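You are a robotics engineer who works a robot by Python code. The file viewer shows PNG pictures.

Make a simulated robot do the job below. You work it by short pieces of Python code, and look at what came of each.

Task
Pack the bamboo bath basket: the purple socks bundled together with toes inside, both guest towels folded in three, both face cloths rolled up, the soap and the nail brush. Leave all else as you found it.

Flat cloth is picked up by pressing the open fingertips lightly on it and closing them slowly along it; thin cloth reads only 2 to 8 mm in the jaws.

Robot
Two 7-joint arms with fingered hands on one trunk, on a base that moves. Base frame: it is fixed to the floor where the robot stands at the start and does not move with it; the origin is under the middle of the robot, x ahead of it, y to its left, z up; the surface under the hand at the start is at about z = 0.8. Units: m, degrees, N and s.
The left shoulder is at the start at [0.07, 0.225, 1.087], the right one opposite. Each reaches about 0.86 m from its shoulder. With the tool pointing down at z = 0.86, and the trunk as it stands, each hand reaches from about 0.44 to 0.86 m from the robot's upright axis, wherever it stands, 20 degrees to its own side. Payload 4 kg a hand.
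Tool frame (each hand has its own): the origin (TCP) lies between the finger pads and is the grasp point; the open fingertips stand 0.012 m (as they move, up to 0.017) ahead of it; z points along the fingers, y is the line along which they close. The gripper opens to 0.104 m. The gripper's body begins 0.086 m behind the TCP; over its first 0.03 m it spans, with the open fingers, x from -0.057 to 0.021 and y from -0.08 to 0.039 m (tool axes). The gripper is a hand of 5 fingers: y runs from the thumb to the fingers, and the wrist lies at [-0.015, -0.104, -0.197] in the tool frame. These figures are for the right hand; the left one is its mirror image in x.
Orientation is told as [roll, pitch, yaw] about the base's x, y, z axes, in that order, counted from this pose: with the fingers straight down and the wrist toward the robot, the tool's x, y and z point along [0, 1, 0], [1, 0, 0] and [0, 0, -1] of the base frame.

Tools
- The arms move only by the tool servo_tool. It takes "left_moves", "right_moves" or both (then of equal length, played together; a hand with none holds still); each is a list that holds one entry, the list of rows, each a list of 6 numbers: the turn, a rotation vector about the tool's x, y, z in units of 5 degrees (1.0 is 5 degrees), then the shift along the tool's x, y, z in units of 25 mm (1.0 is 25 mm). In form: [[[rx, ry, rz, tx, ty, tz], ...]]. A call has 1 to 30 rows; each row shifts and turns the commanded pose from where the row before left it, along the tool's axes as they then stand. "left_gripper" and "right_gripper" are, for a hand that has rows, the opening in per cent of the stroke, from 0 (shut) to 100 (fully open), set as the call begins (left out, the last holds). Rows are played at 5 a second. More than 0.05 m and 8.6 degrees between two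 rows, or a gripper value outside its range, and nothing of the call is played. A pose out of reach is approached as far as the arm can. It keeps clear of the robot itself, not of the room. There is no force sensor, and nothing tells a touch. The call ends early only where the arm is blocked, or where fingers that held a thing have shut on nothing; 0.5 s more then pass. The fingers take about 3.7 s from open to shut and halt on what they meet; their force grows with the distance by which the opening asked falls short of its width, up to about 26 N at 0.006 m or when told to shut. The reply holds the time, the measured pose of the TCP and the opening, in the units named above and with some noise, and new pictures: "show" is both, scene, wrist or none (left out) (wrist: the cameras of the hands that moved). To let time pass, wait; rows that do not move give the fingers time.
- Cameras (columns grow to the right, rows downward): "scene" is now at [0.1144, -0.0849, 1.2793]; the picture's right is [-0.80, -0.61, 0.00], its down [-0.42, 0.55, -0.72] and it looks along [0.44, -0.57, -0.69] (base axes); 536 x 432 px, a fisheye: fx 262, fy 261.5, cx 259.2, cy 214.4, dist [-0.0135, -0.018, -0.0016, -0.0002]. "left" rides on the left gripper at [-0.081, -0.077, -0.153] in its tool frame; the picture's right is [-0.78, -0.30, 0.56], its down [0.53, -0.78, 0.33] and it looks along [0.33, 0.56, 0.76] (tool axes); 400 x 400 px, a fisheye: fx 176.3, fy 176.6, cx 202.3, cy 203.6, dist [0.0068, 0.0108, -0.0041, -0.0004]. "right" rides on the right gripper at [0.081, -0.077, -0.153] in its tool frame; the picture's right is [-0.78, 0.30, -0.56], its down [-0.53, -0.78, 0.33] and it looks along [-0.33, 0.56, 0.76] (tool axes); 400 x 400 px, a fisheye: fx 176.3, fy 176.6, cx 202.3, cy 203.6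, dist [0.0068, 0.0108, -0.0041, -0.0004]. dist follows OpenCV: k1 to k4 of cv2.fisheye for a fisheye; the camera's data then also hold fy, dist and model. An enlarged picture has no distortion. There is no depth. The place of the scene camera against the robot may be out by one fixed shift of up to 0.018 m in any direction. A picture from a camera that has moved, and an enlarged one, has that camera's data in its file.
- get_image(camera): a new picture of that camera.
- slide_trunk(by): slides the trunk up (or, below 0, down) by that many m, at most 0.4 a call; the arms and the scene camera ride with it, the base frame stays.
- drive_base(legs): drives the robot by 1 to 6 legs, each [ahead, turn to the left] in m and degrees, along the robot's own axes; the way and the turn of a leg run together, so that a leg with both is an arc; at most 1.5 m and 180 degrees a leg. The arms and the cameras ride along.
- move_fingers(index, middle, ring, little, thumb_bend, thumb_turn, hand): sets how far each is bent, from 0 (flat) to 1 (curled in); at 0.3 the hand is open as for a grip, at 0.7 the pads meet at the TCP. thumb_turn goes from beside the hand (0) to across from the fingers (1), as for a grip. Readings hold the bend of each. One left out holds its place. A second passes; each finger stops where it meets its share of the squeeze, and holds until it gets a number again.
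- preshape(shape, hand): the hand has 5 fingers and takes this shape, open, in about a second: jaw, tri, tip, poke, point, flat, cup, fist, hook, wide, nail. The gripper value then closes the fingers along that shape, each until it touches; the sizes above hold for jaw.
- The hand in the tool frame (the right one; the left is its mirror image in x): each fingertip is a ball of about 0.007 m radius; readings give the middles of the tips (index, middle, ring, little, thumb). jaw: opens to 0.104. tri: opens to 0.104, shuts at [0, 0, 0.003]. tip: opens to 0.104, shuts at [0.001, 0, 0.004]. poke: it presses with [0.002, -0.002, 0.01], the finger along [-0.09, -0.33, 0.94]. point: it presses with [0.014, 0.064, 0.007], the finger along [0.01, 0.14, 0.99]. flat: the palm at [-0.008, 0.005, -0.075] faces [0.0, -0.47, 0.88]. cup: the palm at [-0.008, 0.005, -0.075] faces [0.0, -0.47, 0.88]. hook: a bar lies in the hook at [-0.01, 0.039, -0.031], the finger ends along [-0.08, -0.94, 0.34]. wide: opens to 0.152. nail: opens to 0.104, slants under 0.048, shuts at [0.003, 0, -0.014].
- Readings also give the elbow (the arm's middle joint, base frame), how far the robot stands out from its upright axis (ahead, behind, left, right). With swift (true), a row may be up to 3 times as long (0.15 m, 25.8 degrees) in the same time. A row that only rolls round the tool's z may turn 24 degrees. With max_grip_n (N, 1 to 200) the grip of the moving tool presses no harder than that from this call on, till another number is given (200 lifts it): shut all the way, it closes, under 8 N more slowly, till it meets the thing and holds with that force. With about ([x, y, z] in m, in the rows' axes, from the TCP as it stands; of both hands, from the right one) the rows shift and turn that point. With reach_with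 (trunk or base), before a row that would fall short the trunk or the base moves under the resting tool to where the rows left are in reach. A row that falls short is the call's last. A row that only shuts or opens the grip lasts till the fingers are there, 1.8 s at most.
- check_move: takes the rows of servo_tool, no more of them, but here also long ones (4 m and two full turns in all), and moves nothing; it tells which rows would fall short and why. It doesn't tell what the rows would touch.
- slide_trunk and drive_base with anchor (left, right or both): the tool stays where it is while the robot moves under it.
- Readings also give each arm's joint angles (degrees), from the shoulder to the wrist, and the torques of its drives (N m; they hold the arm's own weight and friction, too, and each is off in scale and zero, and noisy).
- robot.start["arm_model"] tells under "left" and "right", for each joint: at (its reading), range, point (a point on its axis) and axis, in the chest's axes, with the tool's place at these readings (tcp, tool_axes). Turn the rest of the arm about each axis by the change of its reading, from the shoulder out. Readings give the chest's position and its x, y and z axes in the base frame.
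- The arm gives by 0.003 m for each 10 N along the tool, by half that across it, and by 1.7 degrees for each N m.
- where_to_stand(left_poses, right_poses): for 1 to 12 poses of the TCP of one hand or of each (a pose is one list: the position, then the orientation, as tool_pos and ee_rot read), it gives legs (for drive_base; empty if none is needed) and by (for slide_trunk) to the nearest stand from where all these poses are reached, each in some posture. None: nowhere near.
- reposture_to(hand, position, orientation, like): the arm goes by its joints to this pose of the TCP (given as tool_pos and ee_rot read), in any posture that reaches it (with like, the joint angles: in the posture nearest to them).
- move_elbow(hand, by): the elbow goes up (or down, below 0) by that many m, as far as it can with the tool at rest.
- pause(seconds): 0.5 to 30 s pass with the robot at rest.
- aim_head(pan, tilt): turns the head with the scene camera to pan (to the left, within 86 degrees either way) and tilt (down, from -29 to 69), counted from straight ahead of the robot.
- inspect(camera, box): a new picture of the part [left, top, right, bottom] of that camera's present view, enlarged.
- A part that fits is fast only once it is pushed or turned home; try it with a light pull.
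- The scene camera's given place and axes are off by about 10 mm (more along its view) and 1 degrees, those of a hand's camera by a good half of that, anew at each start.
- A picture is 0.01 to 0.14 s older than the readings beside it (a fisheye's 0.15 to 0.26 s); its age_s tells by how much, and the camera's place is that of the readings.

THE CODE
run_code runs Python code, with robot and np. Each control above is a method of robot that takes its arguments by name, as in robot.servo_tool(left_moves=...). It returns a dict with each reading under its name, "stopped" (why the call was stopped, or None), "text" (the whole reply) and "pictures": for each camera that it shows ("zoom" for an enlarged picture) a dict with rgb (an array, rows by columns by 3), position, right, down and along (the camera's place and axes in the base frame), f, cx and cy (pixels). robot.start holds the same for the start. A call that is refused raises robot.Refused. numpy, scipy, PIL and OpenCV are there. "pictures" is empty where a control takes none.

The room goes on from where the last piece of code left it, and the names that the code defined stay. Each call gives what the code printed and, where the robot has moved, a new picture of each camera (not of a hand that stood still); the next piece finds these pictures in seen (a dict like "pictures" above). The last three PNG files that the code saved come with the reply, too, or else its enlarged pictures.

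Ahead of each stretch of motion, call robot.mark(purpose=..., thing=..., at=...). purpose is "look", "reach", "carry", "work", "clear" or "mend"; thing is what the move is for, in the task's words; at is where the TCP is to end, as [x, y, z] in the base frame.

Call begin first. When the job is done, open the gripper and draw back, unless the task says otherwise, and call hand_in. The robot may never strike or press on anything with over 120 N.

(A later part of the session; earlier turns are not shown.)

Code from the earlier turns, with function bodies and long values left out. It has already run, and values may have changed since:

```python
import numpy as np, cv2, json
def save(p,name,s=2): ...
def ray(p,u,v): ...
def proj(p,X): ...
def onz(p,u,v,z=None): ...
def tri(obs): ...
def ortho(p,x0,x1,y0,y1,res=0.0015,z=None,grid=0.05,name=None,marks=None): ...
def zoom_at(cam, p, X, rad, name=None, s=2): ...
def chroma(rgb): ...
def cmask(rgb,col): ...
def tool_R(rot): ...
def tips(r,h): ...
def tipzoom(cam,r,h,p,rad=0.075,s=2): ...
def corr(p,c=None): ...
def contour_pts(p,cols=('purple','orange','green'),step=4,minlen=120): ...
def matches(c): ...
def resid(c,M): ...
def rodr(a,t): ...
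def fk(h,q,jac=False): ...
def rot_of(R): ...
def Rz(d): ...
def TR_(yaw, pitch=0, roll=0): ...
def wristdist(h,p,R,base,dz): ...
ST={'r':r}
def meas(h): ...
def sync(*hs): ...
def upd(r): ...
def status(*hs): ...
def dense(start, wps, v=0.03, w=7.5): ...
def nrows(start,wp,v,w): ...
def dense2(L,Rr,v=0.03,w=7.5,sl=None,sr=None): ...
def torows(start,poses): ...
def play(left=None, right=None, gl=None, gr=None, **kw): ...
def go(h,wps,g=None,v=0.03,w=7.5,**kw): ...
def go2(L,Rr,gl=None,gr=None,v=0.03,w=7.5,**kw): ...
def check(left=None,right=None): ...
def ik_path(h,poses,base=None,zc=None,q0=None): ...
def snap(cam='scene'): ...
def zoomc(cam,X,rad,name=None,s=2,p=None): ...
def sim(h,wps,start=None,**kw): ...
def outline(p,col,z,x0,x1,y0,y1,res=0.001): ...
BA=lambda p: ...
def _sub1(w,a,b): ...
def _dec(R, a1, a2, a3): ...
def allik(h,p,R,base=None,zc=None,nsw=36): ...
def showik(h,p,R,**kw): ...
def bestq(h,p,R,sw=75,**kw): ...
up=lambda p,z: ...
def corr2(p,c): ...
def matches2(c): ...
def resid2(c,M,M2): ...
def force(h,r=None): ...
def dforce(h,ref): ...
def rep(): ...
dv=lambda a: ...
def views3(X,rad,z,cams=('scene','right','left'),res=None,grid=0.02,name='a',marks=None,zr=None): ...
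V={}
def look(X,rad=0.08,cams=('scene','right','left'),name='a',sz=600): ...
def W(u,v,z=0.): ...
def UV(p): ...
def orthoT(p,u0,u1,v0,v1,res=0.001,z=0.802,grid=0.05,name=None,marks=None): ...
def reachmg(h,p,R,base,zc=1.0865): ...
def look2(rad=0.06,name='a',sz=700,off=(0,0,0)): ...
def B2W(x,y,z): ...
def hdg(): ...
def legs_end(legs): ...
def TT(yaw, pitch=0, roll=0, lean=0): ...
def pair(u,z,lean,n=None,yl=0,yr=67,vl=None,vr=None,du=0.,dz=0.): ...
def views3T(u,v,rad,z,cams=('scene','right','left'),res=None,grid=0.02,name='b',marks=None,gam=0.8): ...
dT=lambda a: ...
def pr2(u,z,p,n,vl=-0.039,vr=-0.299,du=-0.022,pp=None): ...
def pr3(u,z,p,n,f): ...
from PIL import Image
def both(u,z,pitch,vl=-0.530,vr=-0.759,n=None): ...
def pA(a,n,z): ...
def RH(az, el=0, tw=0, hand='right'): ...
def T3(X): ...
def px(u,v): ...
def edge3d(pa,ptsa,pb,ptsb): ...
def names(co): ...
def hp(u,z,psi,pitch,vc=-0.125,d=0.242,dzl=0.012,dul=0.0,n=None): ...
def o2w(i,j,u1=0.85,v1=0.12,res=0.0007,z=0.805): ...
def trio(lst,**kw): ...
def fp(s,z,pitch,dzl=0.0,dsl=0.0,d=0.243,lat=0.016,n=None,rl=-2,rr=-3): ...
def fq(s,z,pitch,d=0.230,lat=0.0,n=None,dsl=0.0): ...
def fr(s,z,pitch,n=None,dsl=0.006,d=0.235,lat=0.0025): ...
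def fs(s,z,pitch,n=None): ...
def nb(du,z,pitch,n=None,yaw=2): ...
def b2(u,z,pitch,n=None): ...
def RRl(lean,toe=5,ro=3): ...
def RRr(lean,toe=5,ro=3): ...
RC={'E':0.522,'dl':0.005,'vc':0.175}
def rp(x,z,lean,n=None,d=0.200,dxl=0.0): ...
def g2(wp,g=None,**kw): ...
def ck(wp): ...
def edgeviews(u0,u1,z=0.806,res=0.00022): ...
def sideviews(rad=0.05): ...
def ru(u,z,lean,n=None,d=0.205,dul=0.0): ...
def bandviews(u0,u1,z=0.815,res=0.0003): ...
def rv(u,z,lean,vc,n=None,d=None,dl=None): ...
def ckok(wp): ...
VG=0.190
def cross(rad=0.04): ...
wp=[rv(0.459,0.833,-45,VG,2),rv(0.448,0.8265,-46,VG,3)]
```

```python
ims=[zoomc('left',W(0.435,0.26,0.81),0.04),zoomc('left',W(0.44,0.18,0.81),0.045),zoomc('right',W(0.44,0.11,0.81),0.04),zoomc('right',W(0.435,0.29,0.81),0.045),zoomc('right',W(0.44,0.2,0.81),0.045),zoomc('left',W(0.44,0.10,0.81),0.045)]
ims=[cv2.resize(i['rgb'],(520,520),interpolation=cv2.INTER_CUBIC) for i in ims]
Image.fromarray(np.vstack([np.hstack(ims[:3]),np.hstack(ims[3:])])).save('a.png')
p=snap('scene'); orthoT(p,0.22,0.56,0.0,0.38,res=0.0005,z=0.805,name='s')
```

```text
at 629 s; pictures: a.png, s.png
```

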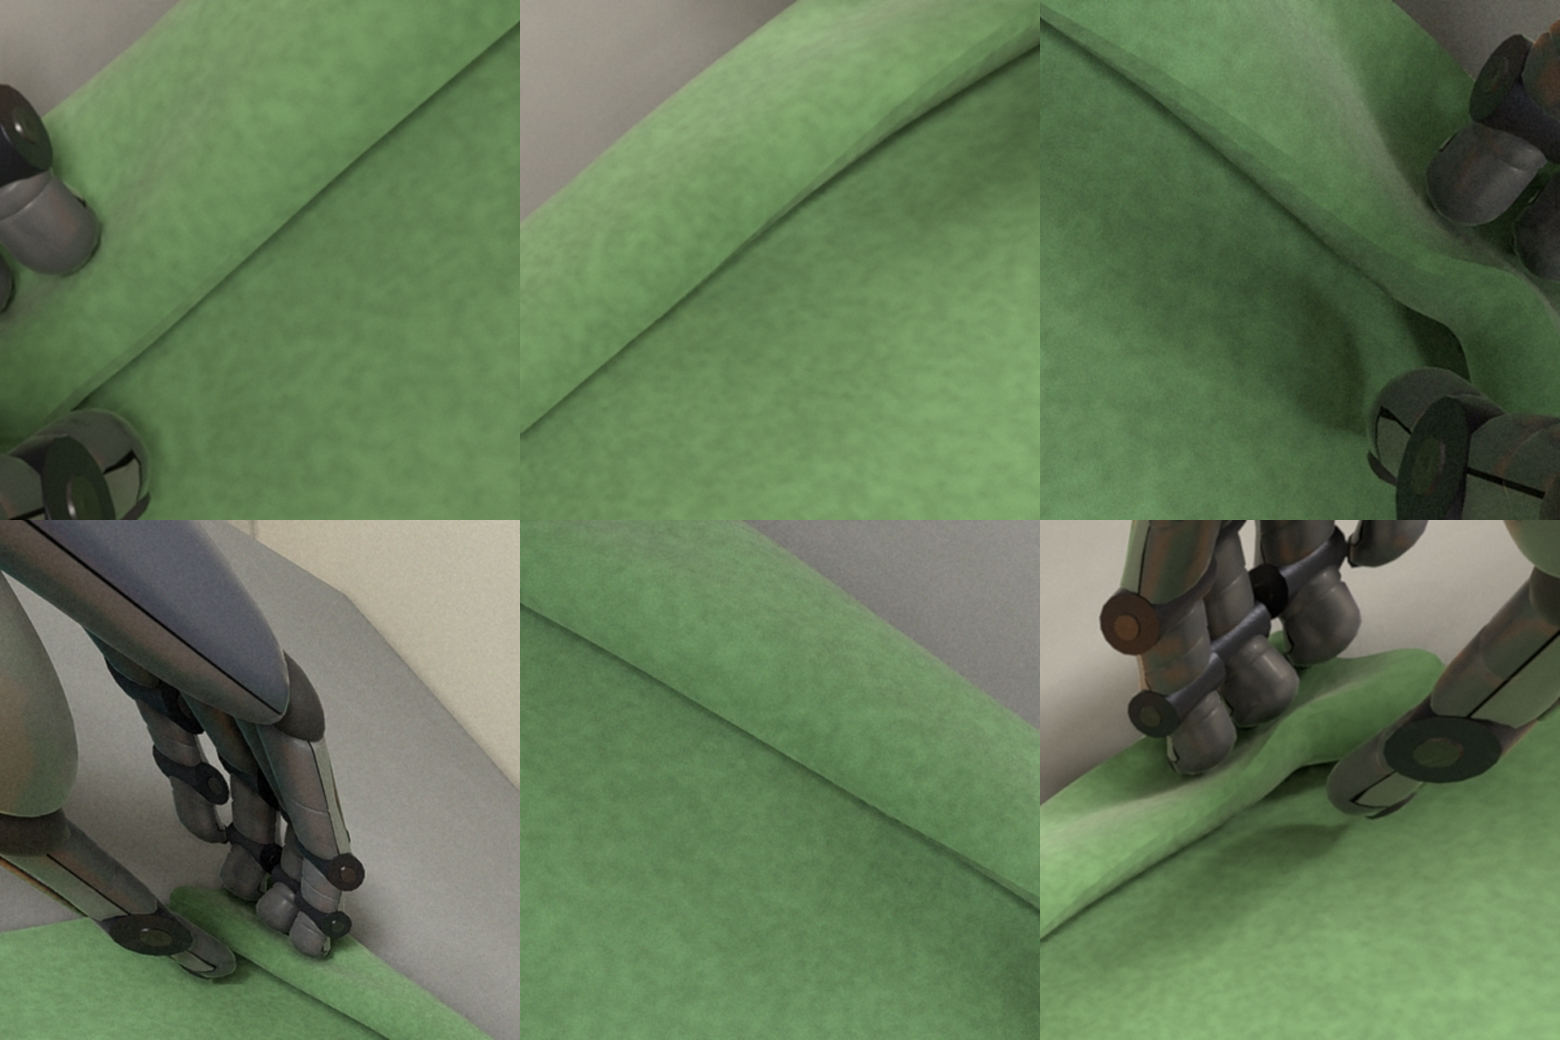

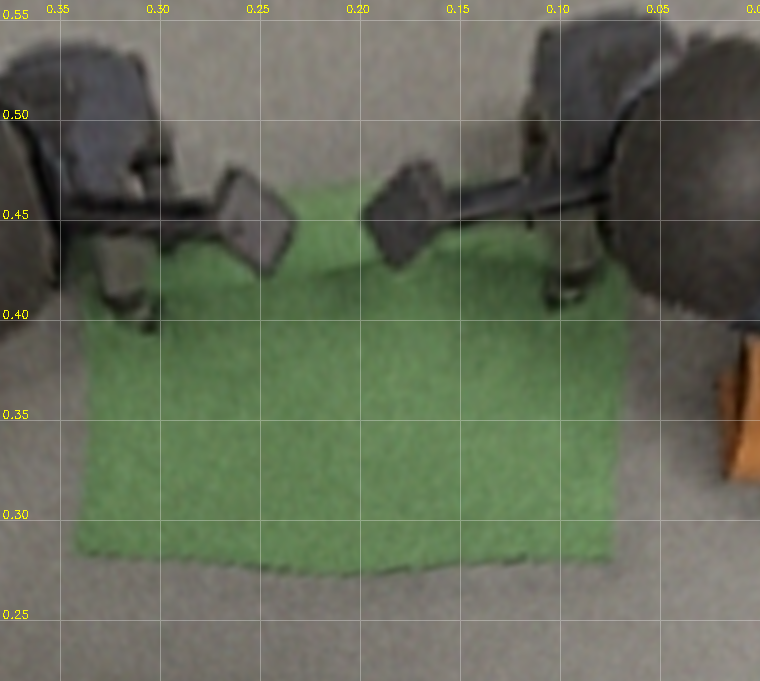

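```python
RC['dl']=-0.006
robot.mark(purpose='reach',thing='green face cloth roll',at=W(0.470,VG,0.845).tolist())
g2([rv(0.440,0.838,-3,VG,2),rv(0.452,0.848,4,VG,2),rv(0.470,0.845,11,VG,2)],g=0.027)
ref={h:force(h)[1] for h in ('left','right')}
for h in ('left','right'): print(h,[np.round(T3(t),4).tolist() for t in tips(ST['r'],h)])
look2(0.08,'a',off=(0,0,-0.02)); bandviews(0.38,0.54,z=0.814)
```

```text
left [[0.4823, 0.2811, 0.839], [0.4828, 0.2972, 0.8372], [0.4854, 0.3146, 0.8388], [0.4914, 0.3301, 0.8504], [0.4414, 0.2897, 0.8467]]
right [[0.4888, 0.0995, 0.8379], [0.4912, 0.0817, 0.8375], [0.4934, 0.0653, 0.8416], [0.4992, 0.0508, 0.8521], [0.4485, 0.0894, 0.847]]
at 631 s; pictures: scene, right, left, a.png, bv.png
```

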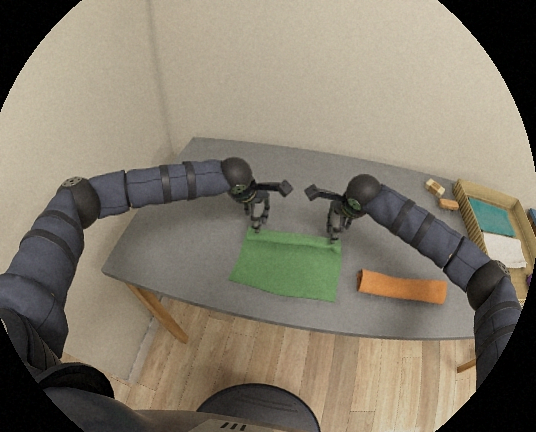

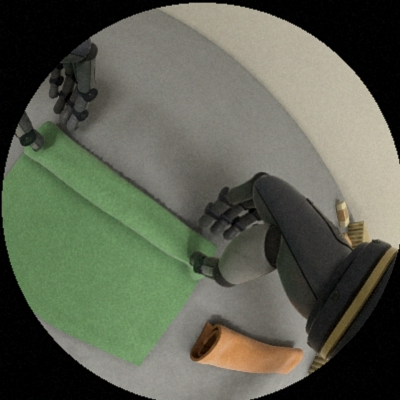

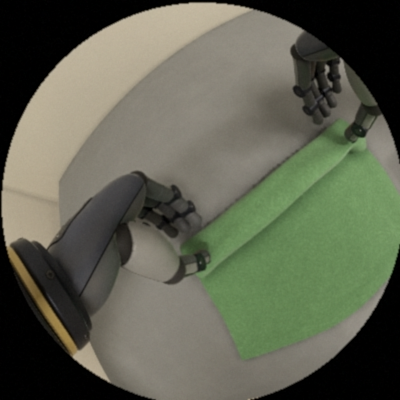

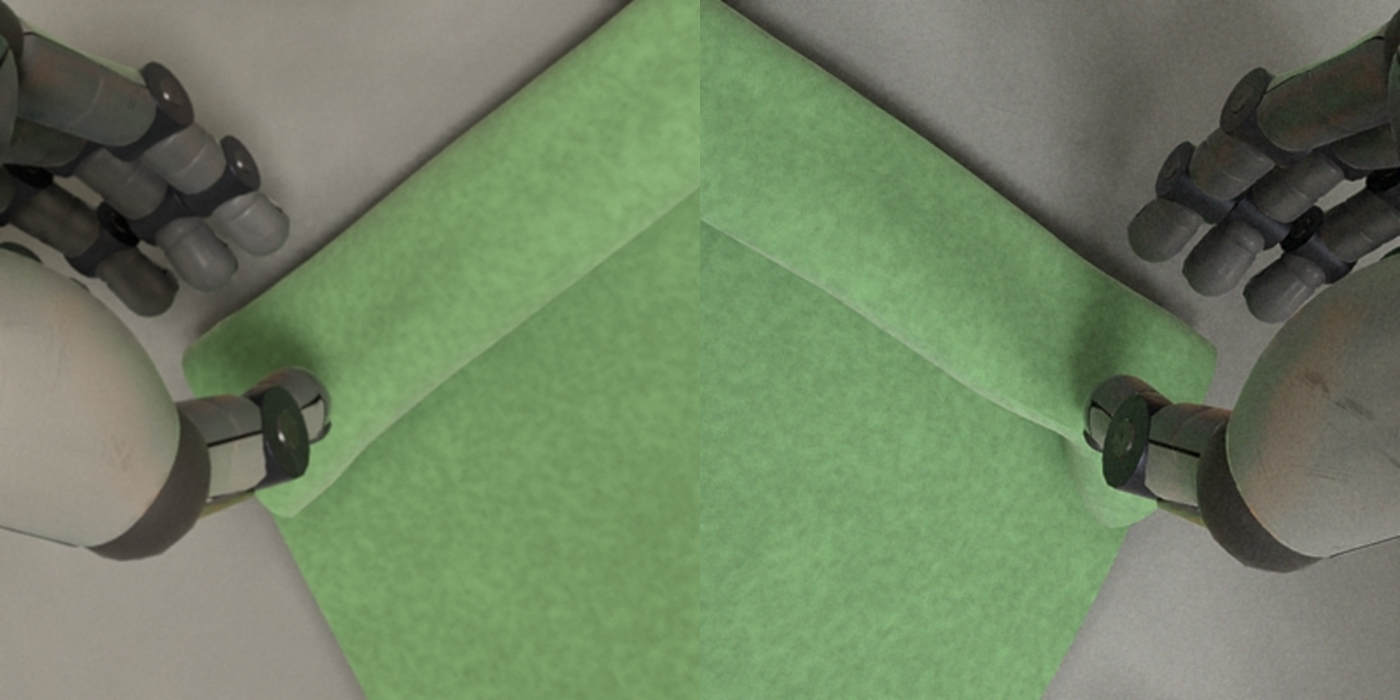

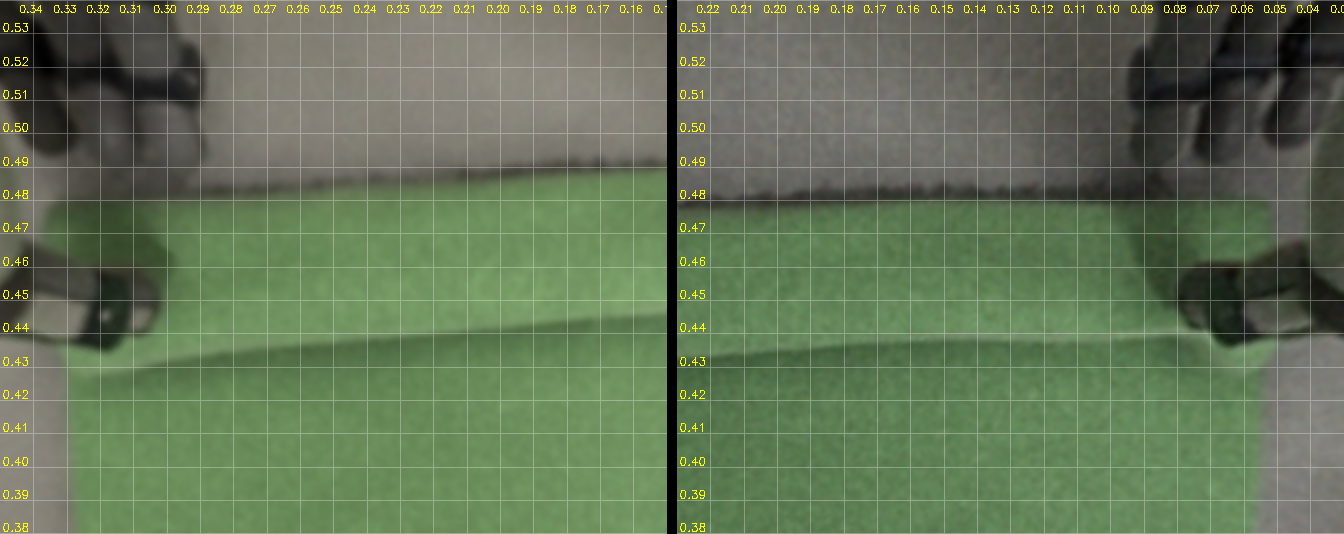

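```python
robot.mark(purpose='reach',thing='green face cloth roll',at=W(0.4745,VG,0.8155).tolist())
g2([rv(0.4745,0.826,11,VG,2),rv(0.4745,0.8155,11,VG,2)])
rep()
robot.mark(purpose='work',thing='green face cloth: grip the roll',at=W(0.4625,VG,0.8145).tolist())
g2([rv(0.4625,0.8145,17,VG,5),rv(0.4625,0.8145,17,VG,2)],g=0.004)
rep()
for h in ('left','right'): print(h,[np.round(T3(t),4).tolist() for t in tips(ST['r'],h)])
cross(0.045); look2(0.06,'a')
```

```text
left z 0.8169 err [-0.6 -0.5  1.4] F [-0.8  1.   2.3] tipz [0.8033 0.8014 0.8109] w 0.0273 [-4.9, 10.7, -12.8]
right z 0.8164 err [-0.3 -0.   0.9] F [ 2.5  0.6 -0.5] tipz [0.8016 0.8012 0.8103] w 0.0277 [1.1, 11.1, -2.5]
left z 0.8163 err [-0.4 -0.6  1.8] F [0.1 0.2 2.7] tipz [0.8036 0.8025 0.809 ] w 0.002 [-5.6, 17.0, -12.9]
right z 0.8156 err [ 0.1 -0.   1.1] F [ 0.8 -0.   2.1] tipz [0.8013 0.8037 0.8087] w 0.0035 [1.7, 17.0, -2.3]
left [[0.4622, 0.2812, 0.8106], [0.4625, 0.2984, 0.8095], [0.4594, 0.3146, 0.8126], [0.4671, 0.3296, 0.8219], [0.4451, 0.2884, 0.816]]
right [[0.47, 0.0991, 0.8083], [0.4708, 0.0805, 0.8107], [0.4683, 0.0634, 0.8127], [0.4757, 0.0484, 0.8241], [0.4554, 0.0904, 0.8157]]
at 634 s; pictures: scene, right, left, x.png, a.png
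```

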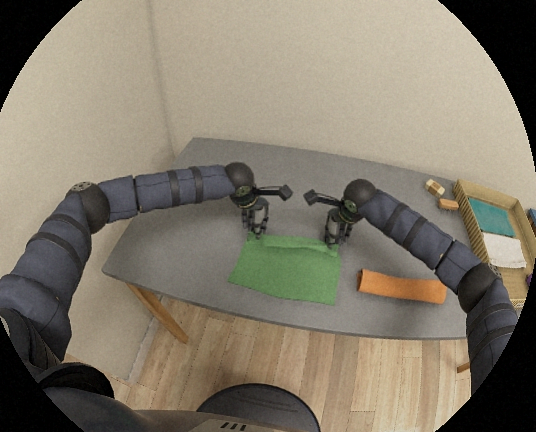

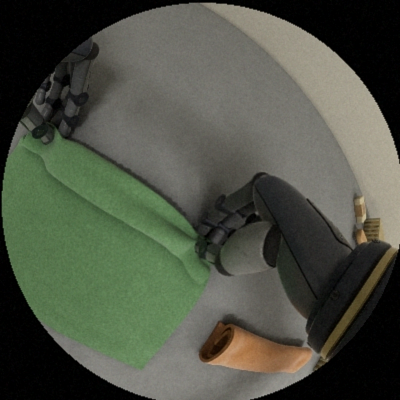

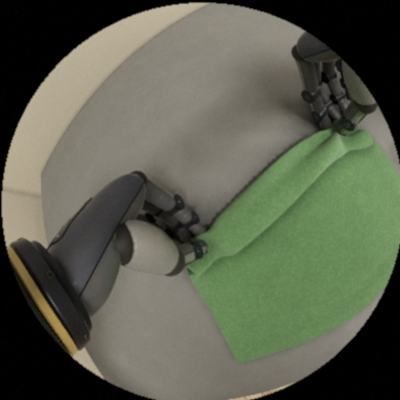

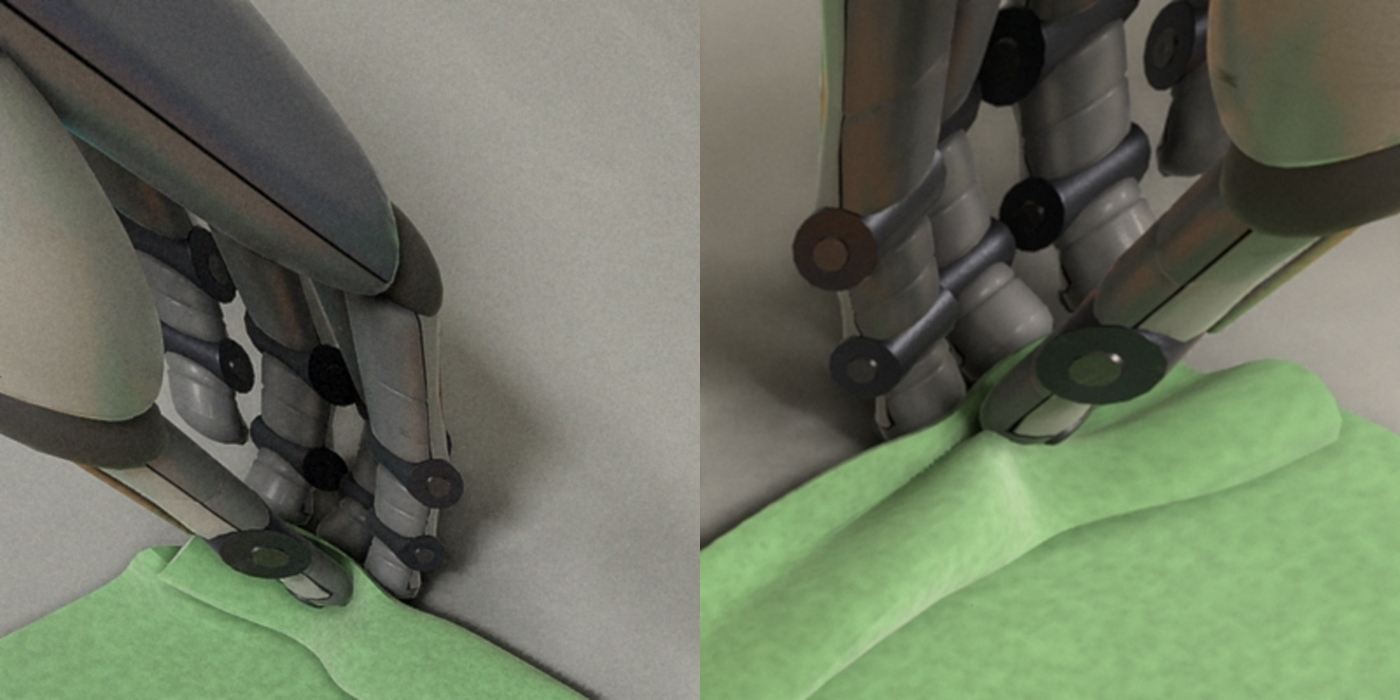

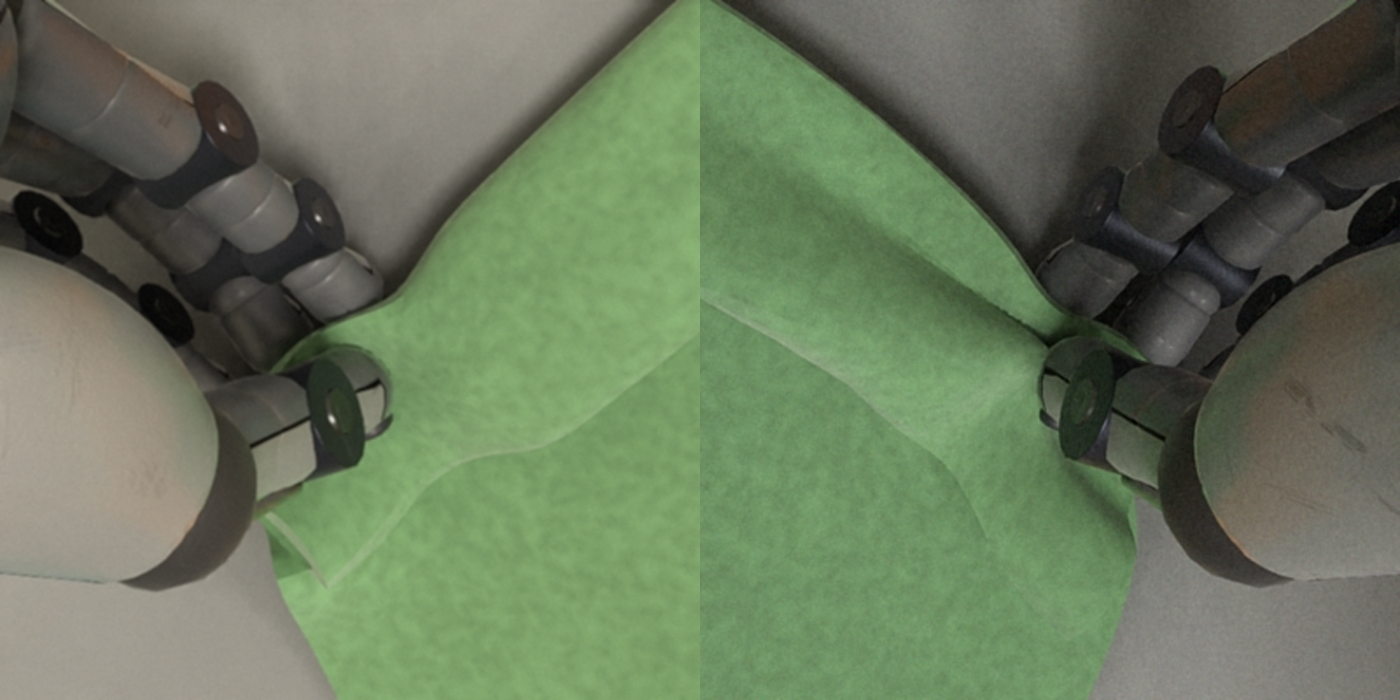

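```python
ims=[zoomc('left',W(0.425,0.315,0.812),0.035),zoomc('scene',W(0.43,0.315,0.812),0.045),zoomc('right',W(0.43,0.31,0.812),0.04),zoomc('scene',W(0.44,0.07,0.812),0.045),zoomc('scene',W(0.44,0.19,0.812),0.15),zoomc('right',W(0.43,0.07,0.812),0.035)]
ims=[cv2.resize(i['rgb'],(560,560),interpolation=cv2.INTER_CUBIC) for i in ims]
Image.fromarray(np.vstack([np.hstack(ims[:3]),np.hstack(ims[3:])])).save('a.png')
bandviews(0.37,0.51,z=0.814)
p=snap('scene'); orthoT(p,0.22,0.56,0.0,0.38,res=0.0005,z=0.805,name='s')
```

```text
at 634 s; pictures: a.png, bv.png, s.png
```

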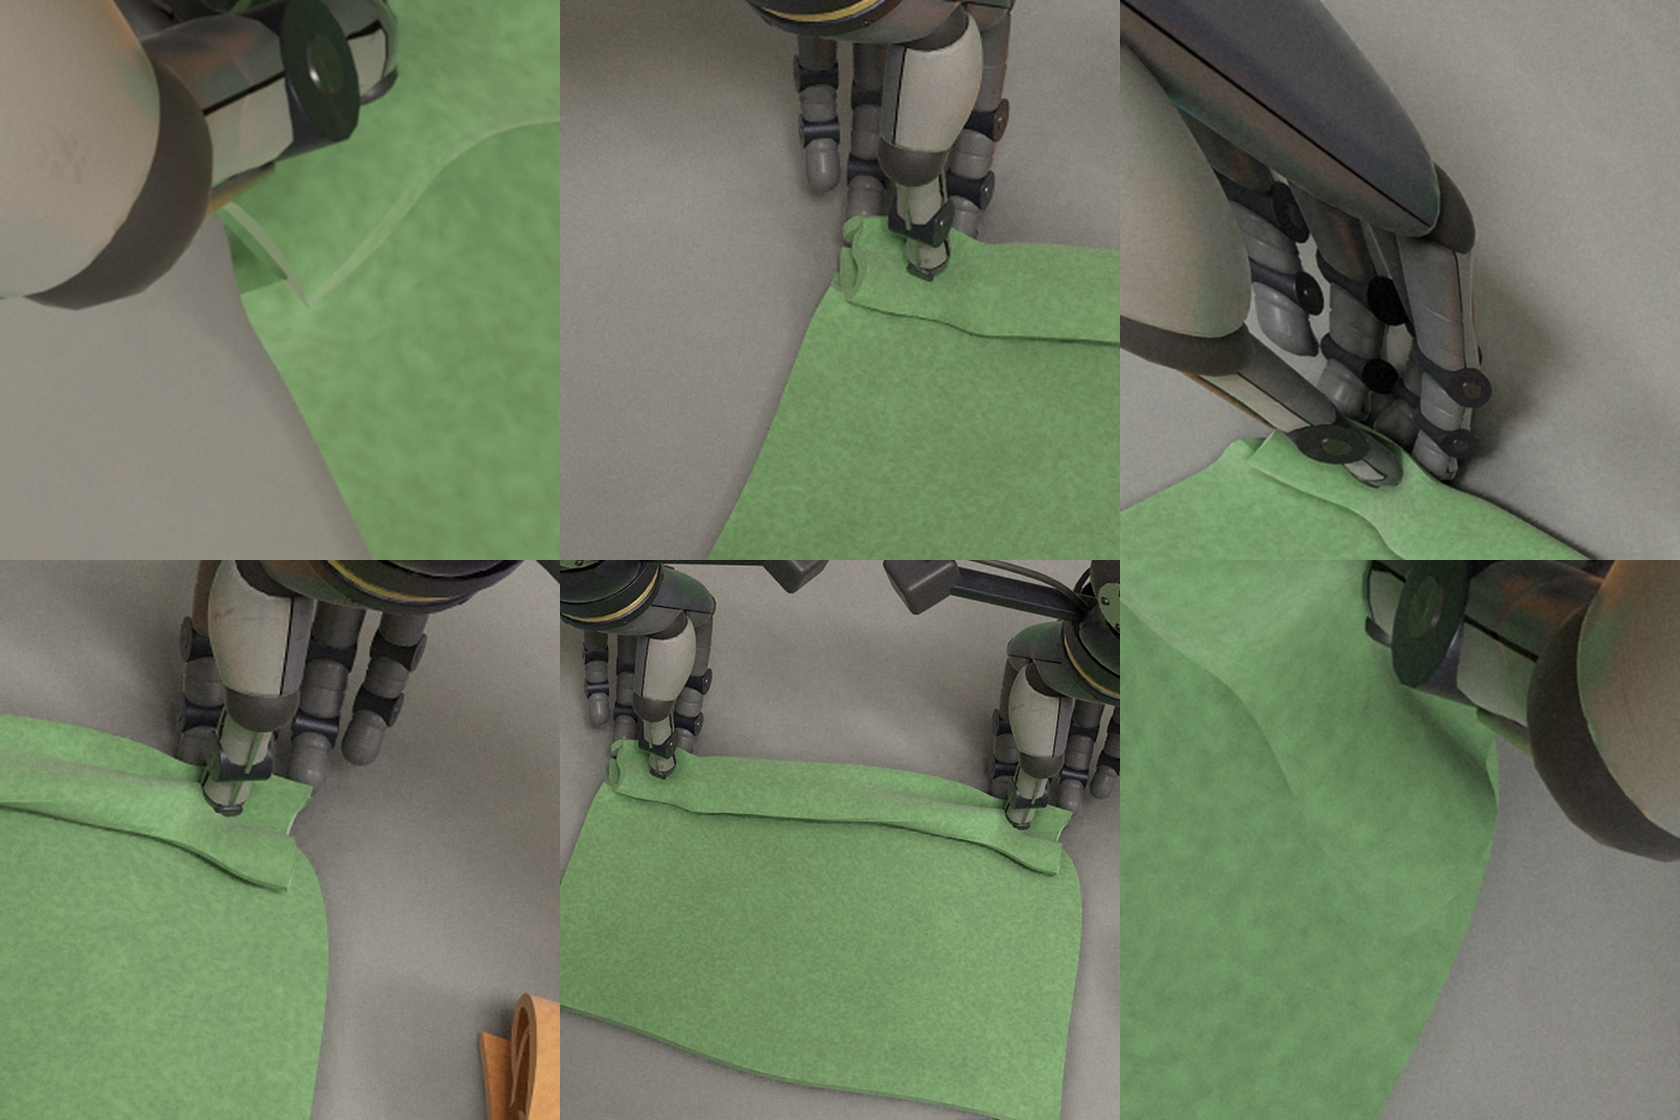

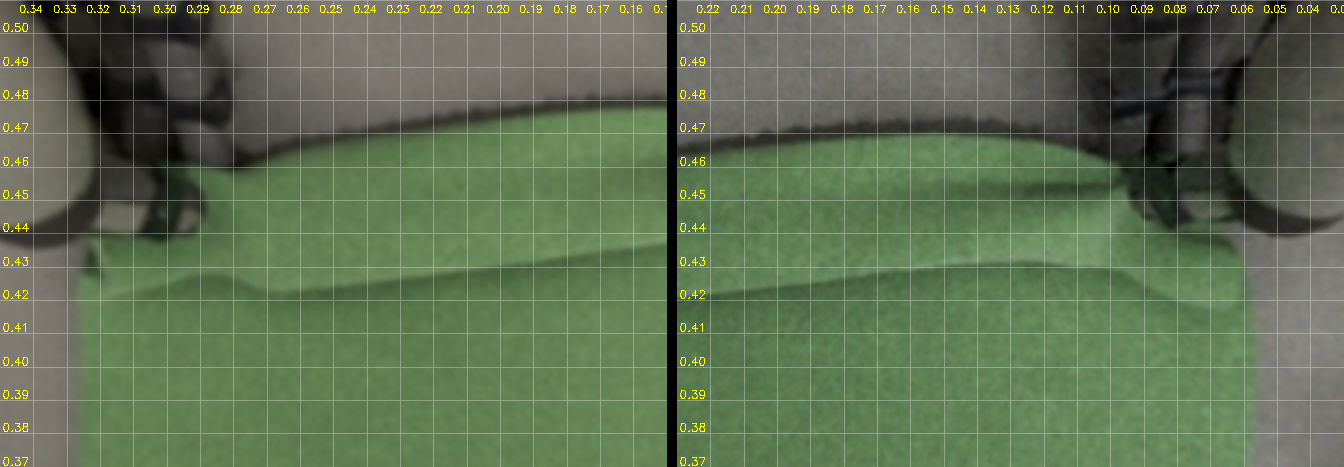

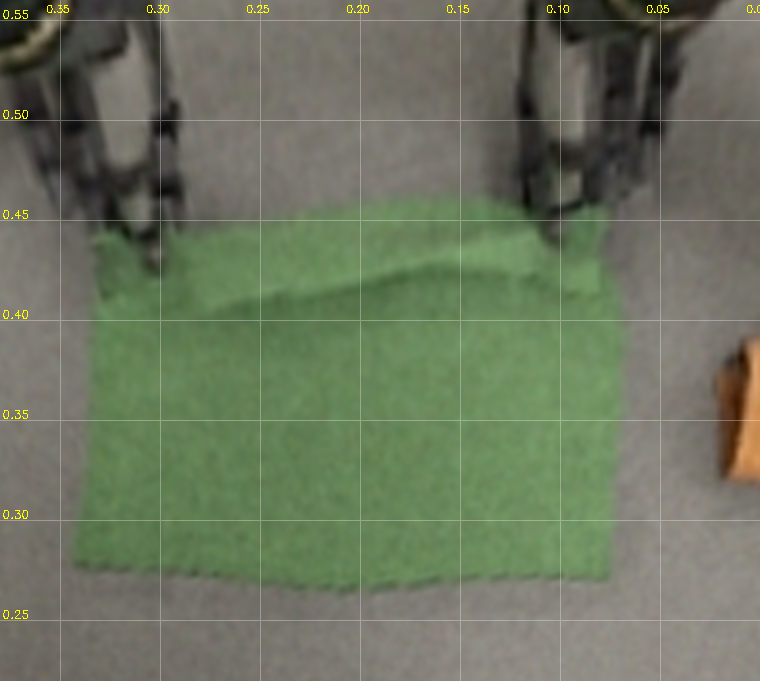

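```python
wp=[rv(0.459,0.832,2,VG),rv(0.447,0.854,-18,VG),rv(0.423,0.858,-34,VG),rv(0.400,0.846,-43,VG)]
if ckok(wp+[rv(0.382,0.830,-46,VG)]):
    robot.mark(purpose='work',thing='green face cloth: roll it a half turn',at=W(0.400,VG,0.846).tolist())
    g2(wp,v=0.014,w=6.5)
    rep()
    cross(0.055); look2(0.08,'a')
    V['s']=zoomc('scene',W(0.42,VG,0.82),0.18,'s')
```

```text
['every row is in reach']
left z 0.8465 err [-1.  -0.4  0.5] F [12.4 -6.2 -1.9] tipz [0.8405 0.841  0.8296] w 0.0 [0.5, -42.8, -14.3]
right z 0.8467 err [-0.7  0.1  0.7] F [12.5  2.8 -2.6] tipz [0.8428 0.8433 0.8315] w 0.0008 [-4.5, -42.8, -0.7]
at 637 s; pictures: scene, right, left, x.png, a.png, s.png
```

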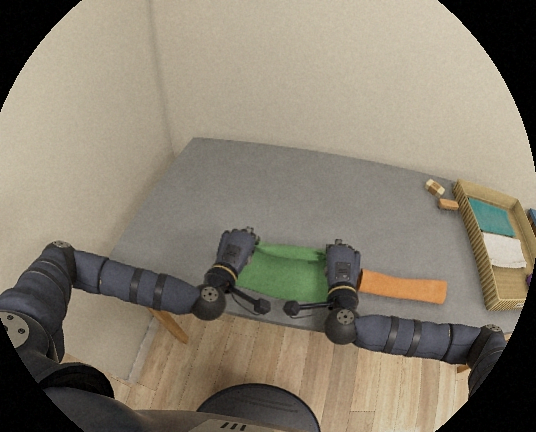

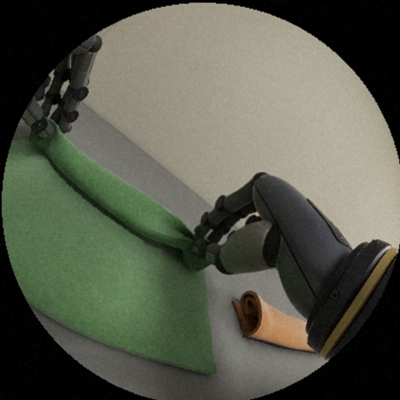

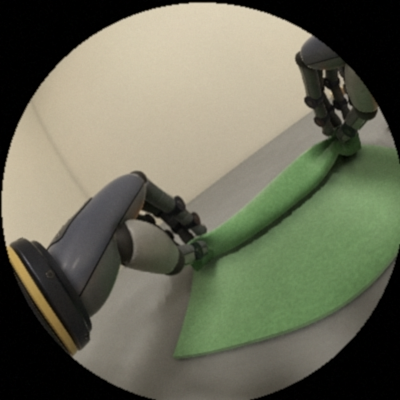

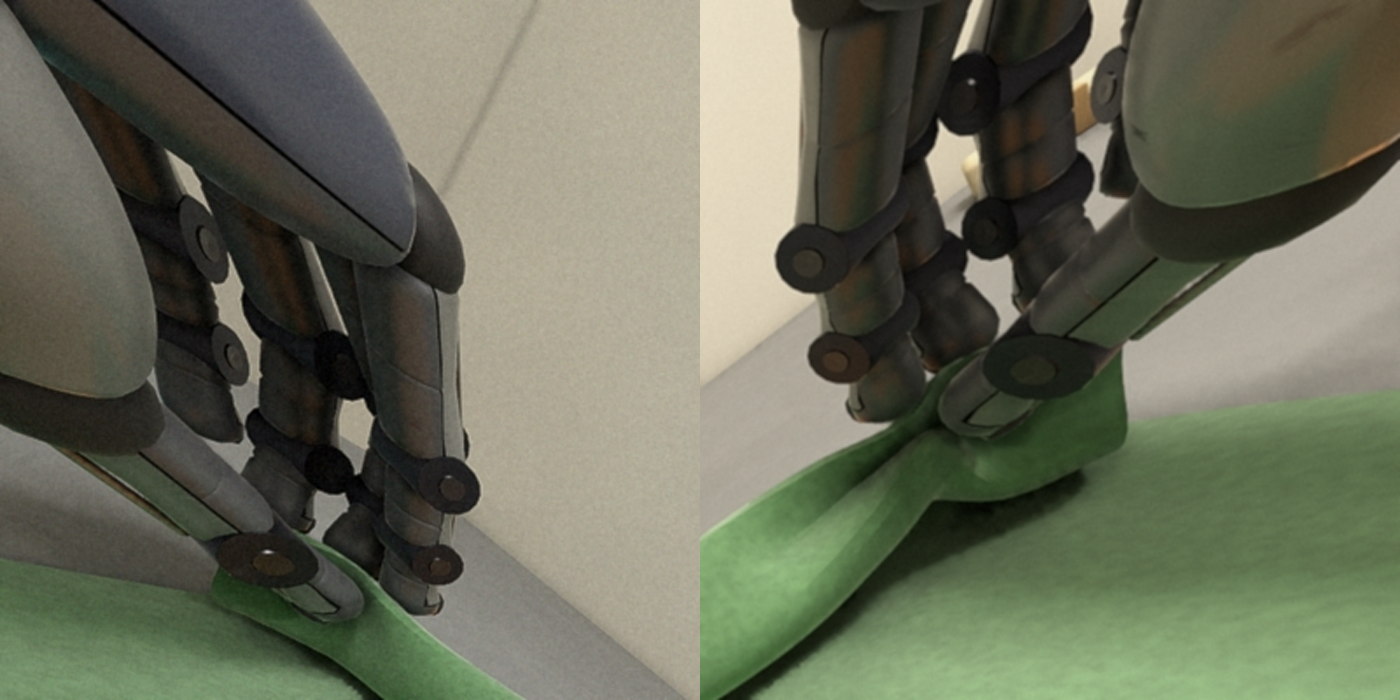

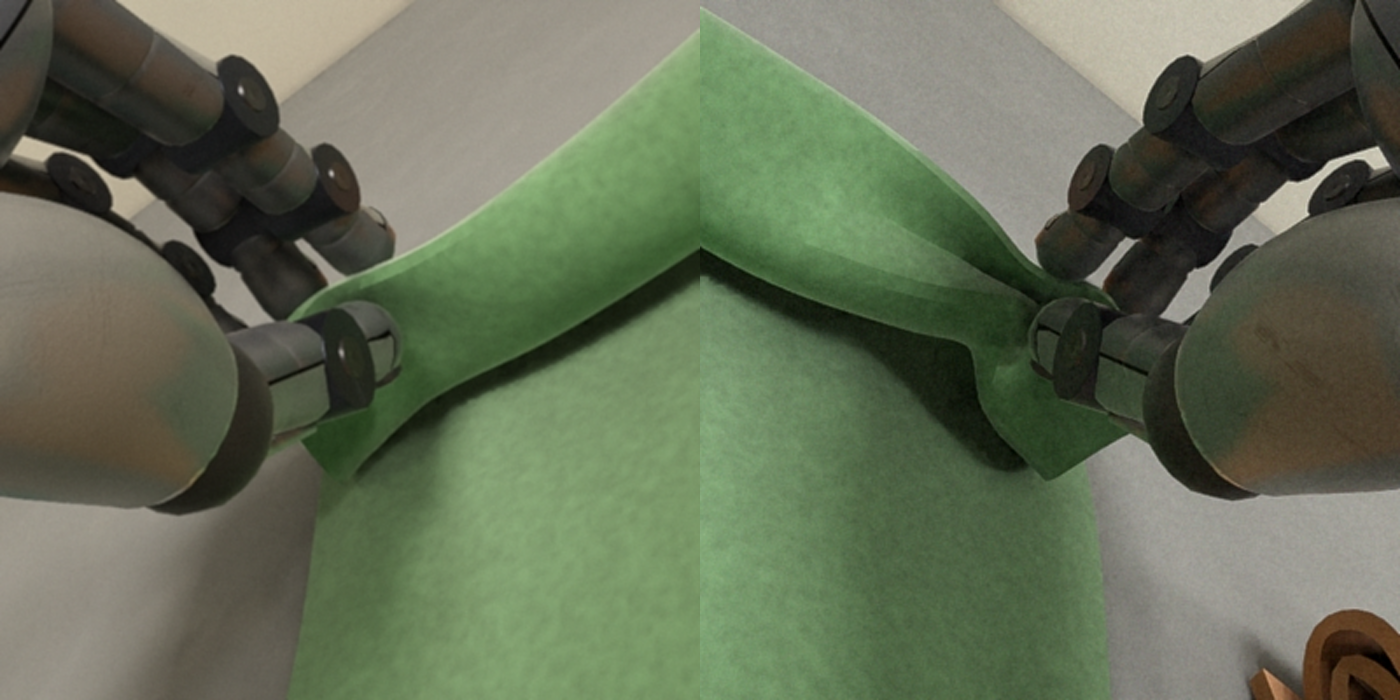

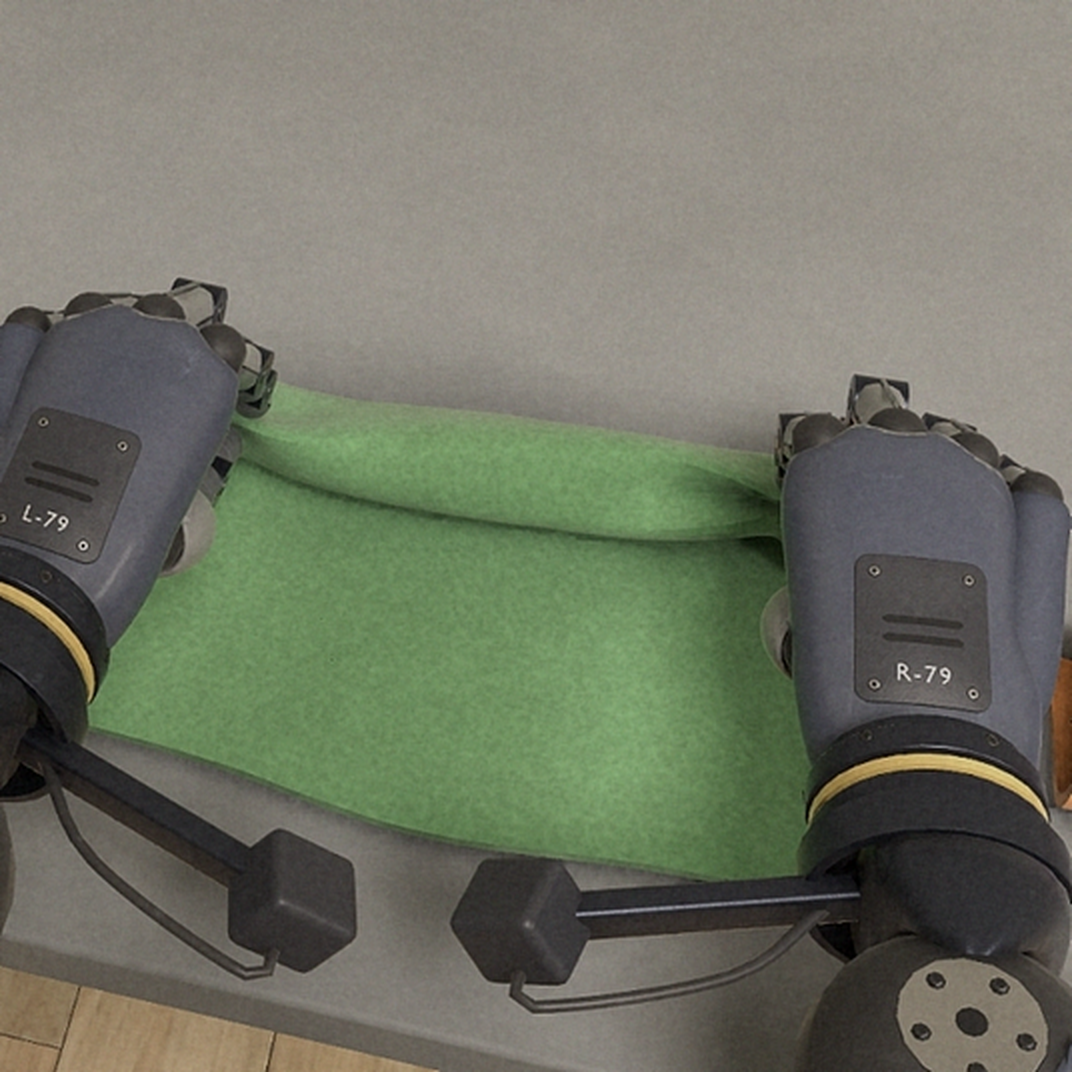

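```python
wp=[rv(0.388,0.841,-45,VG,2),rv(0.376,0.832,-46,VG,3)]
if ckok(wp):
    robot.mark(purpose='work',thing='green face cloth: roll it a half turn',at=W(0.376,VG,0.832).tolist())
    g2(wp)
    rep()
    for h in ('left','right'): print(h,[np.round(T3(t),4).tolist() for t in tips(ST['r'],h)])
    cross(0.055); look2(0.08,'a')
    V['s']=zoomc('scene',W(0.40,VG,0.82),0.18,'s')
```

```text
['every row is in reach']
left z 0.8324 err [-0.7 -0.6  0.4] F [15.9 -7.8 -3.4] tipz [0.8268 0.8273 0.8152] w 0.0 [0.9, -45.8, -14.6]
right z 0.8328 err [-0.2  0.   0.8] F [15.   2.7 -3.1] tipz [0.8292 0.8298 0.8174] w 0.0008 [-4.7, -45.4, -0.6]
left [[0.3767, 0.2808, 0.8338], [0.3776, 0.2984, 0.8343], [0.3726, 0.3148, 0.8328], [0.3663, 0.3308, 0.8429], [0.3633, 0.2891, 0.8222]]
right [[0.3836, 0.0982, 0.8362], [0.3849, 0.0815, 0.8368], [0.3792, 0.063, 0.8348], [0.3721, 0.0481, 0.8455], [0.3714, 0.0902, 0.8244]]
at 639 s; pictures: scene, right, left, x.png, a.png, s.png
```

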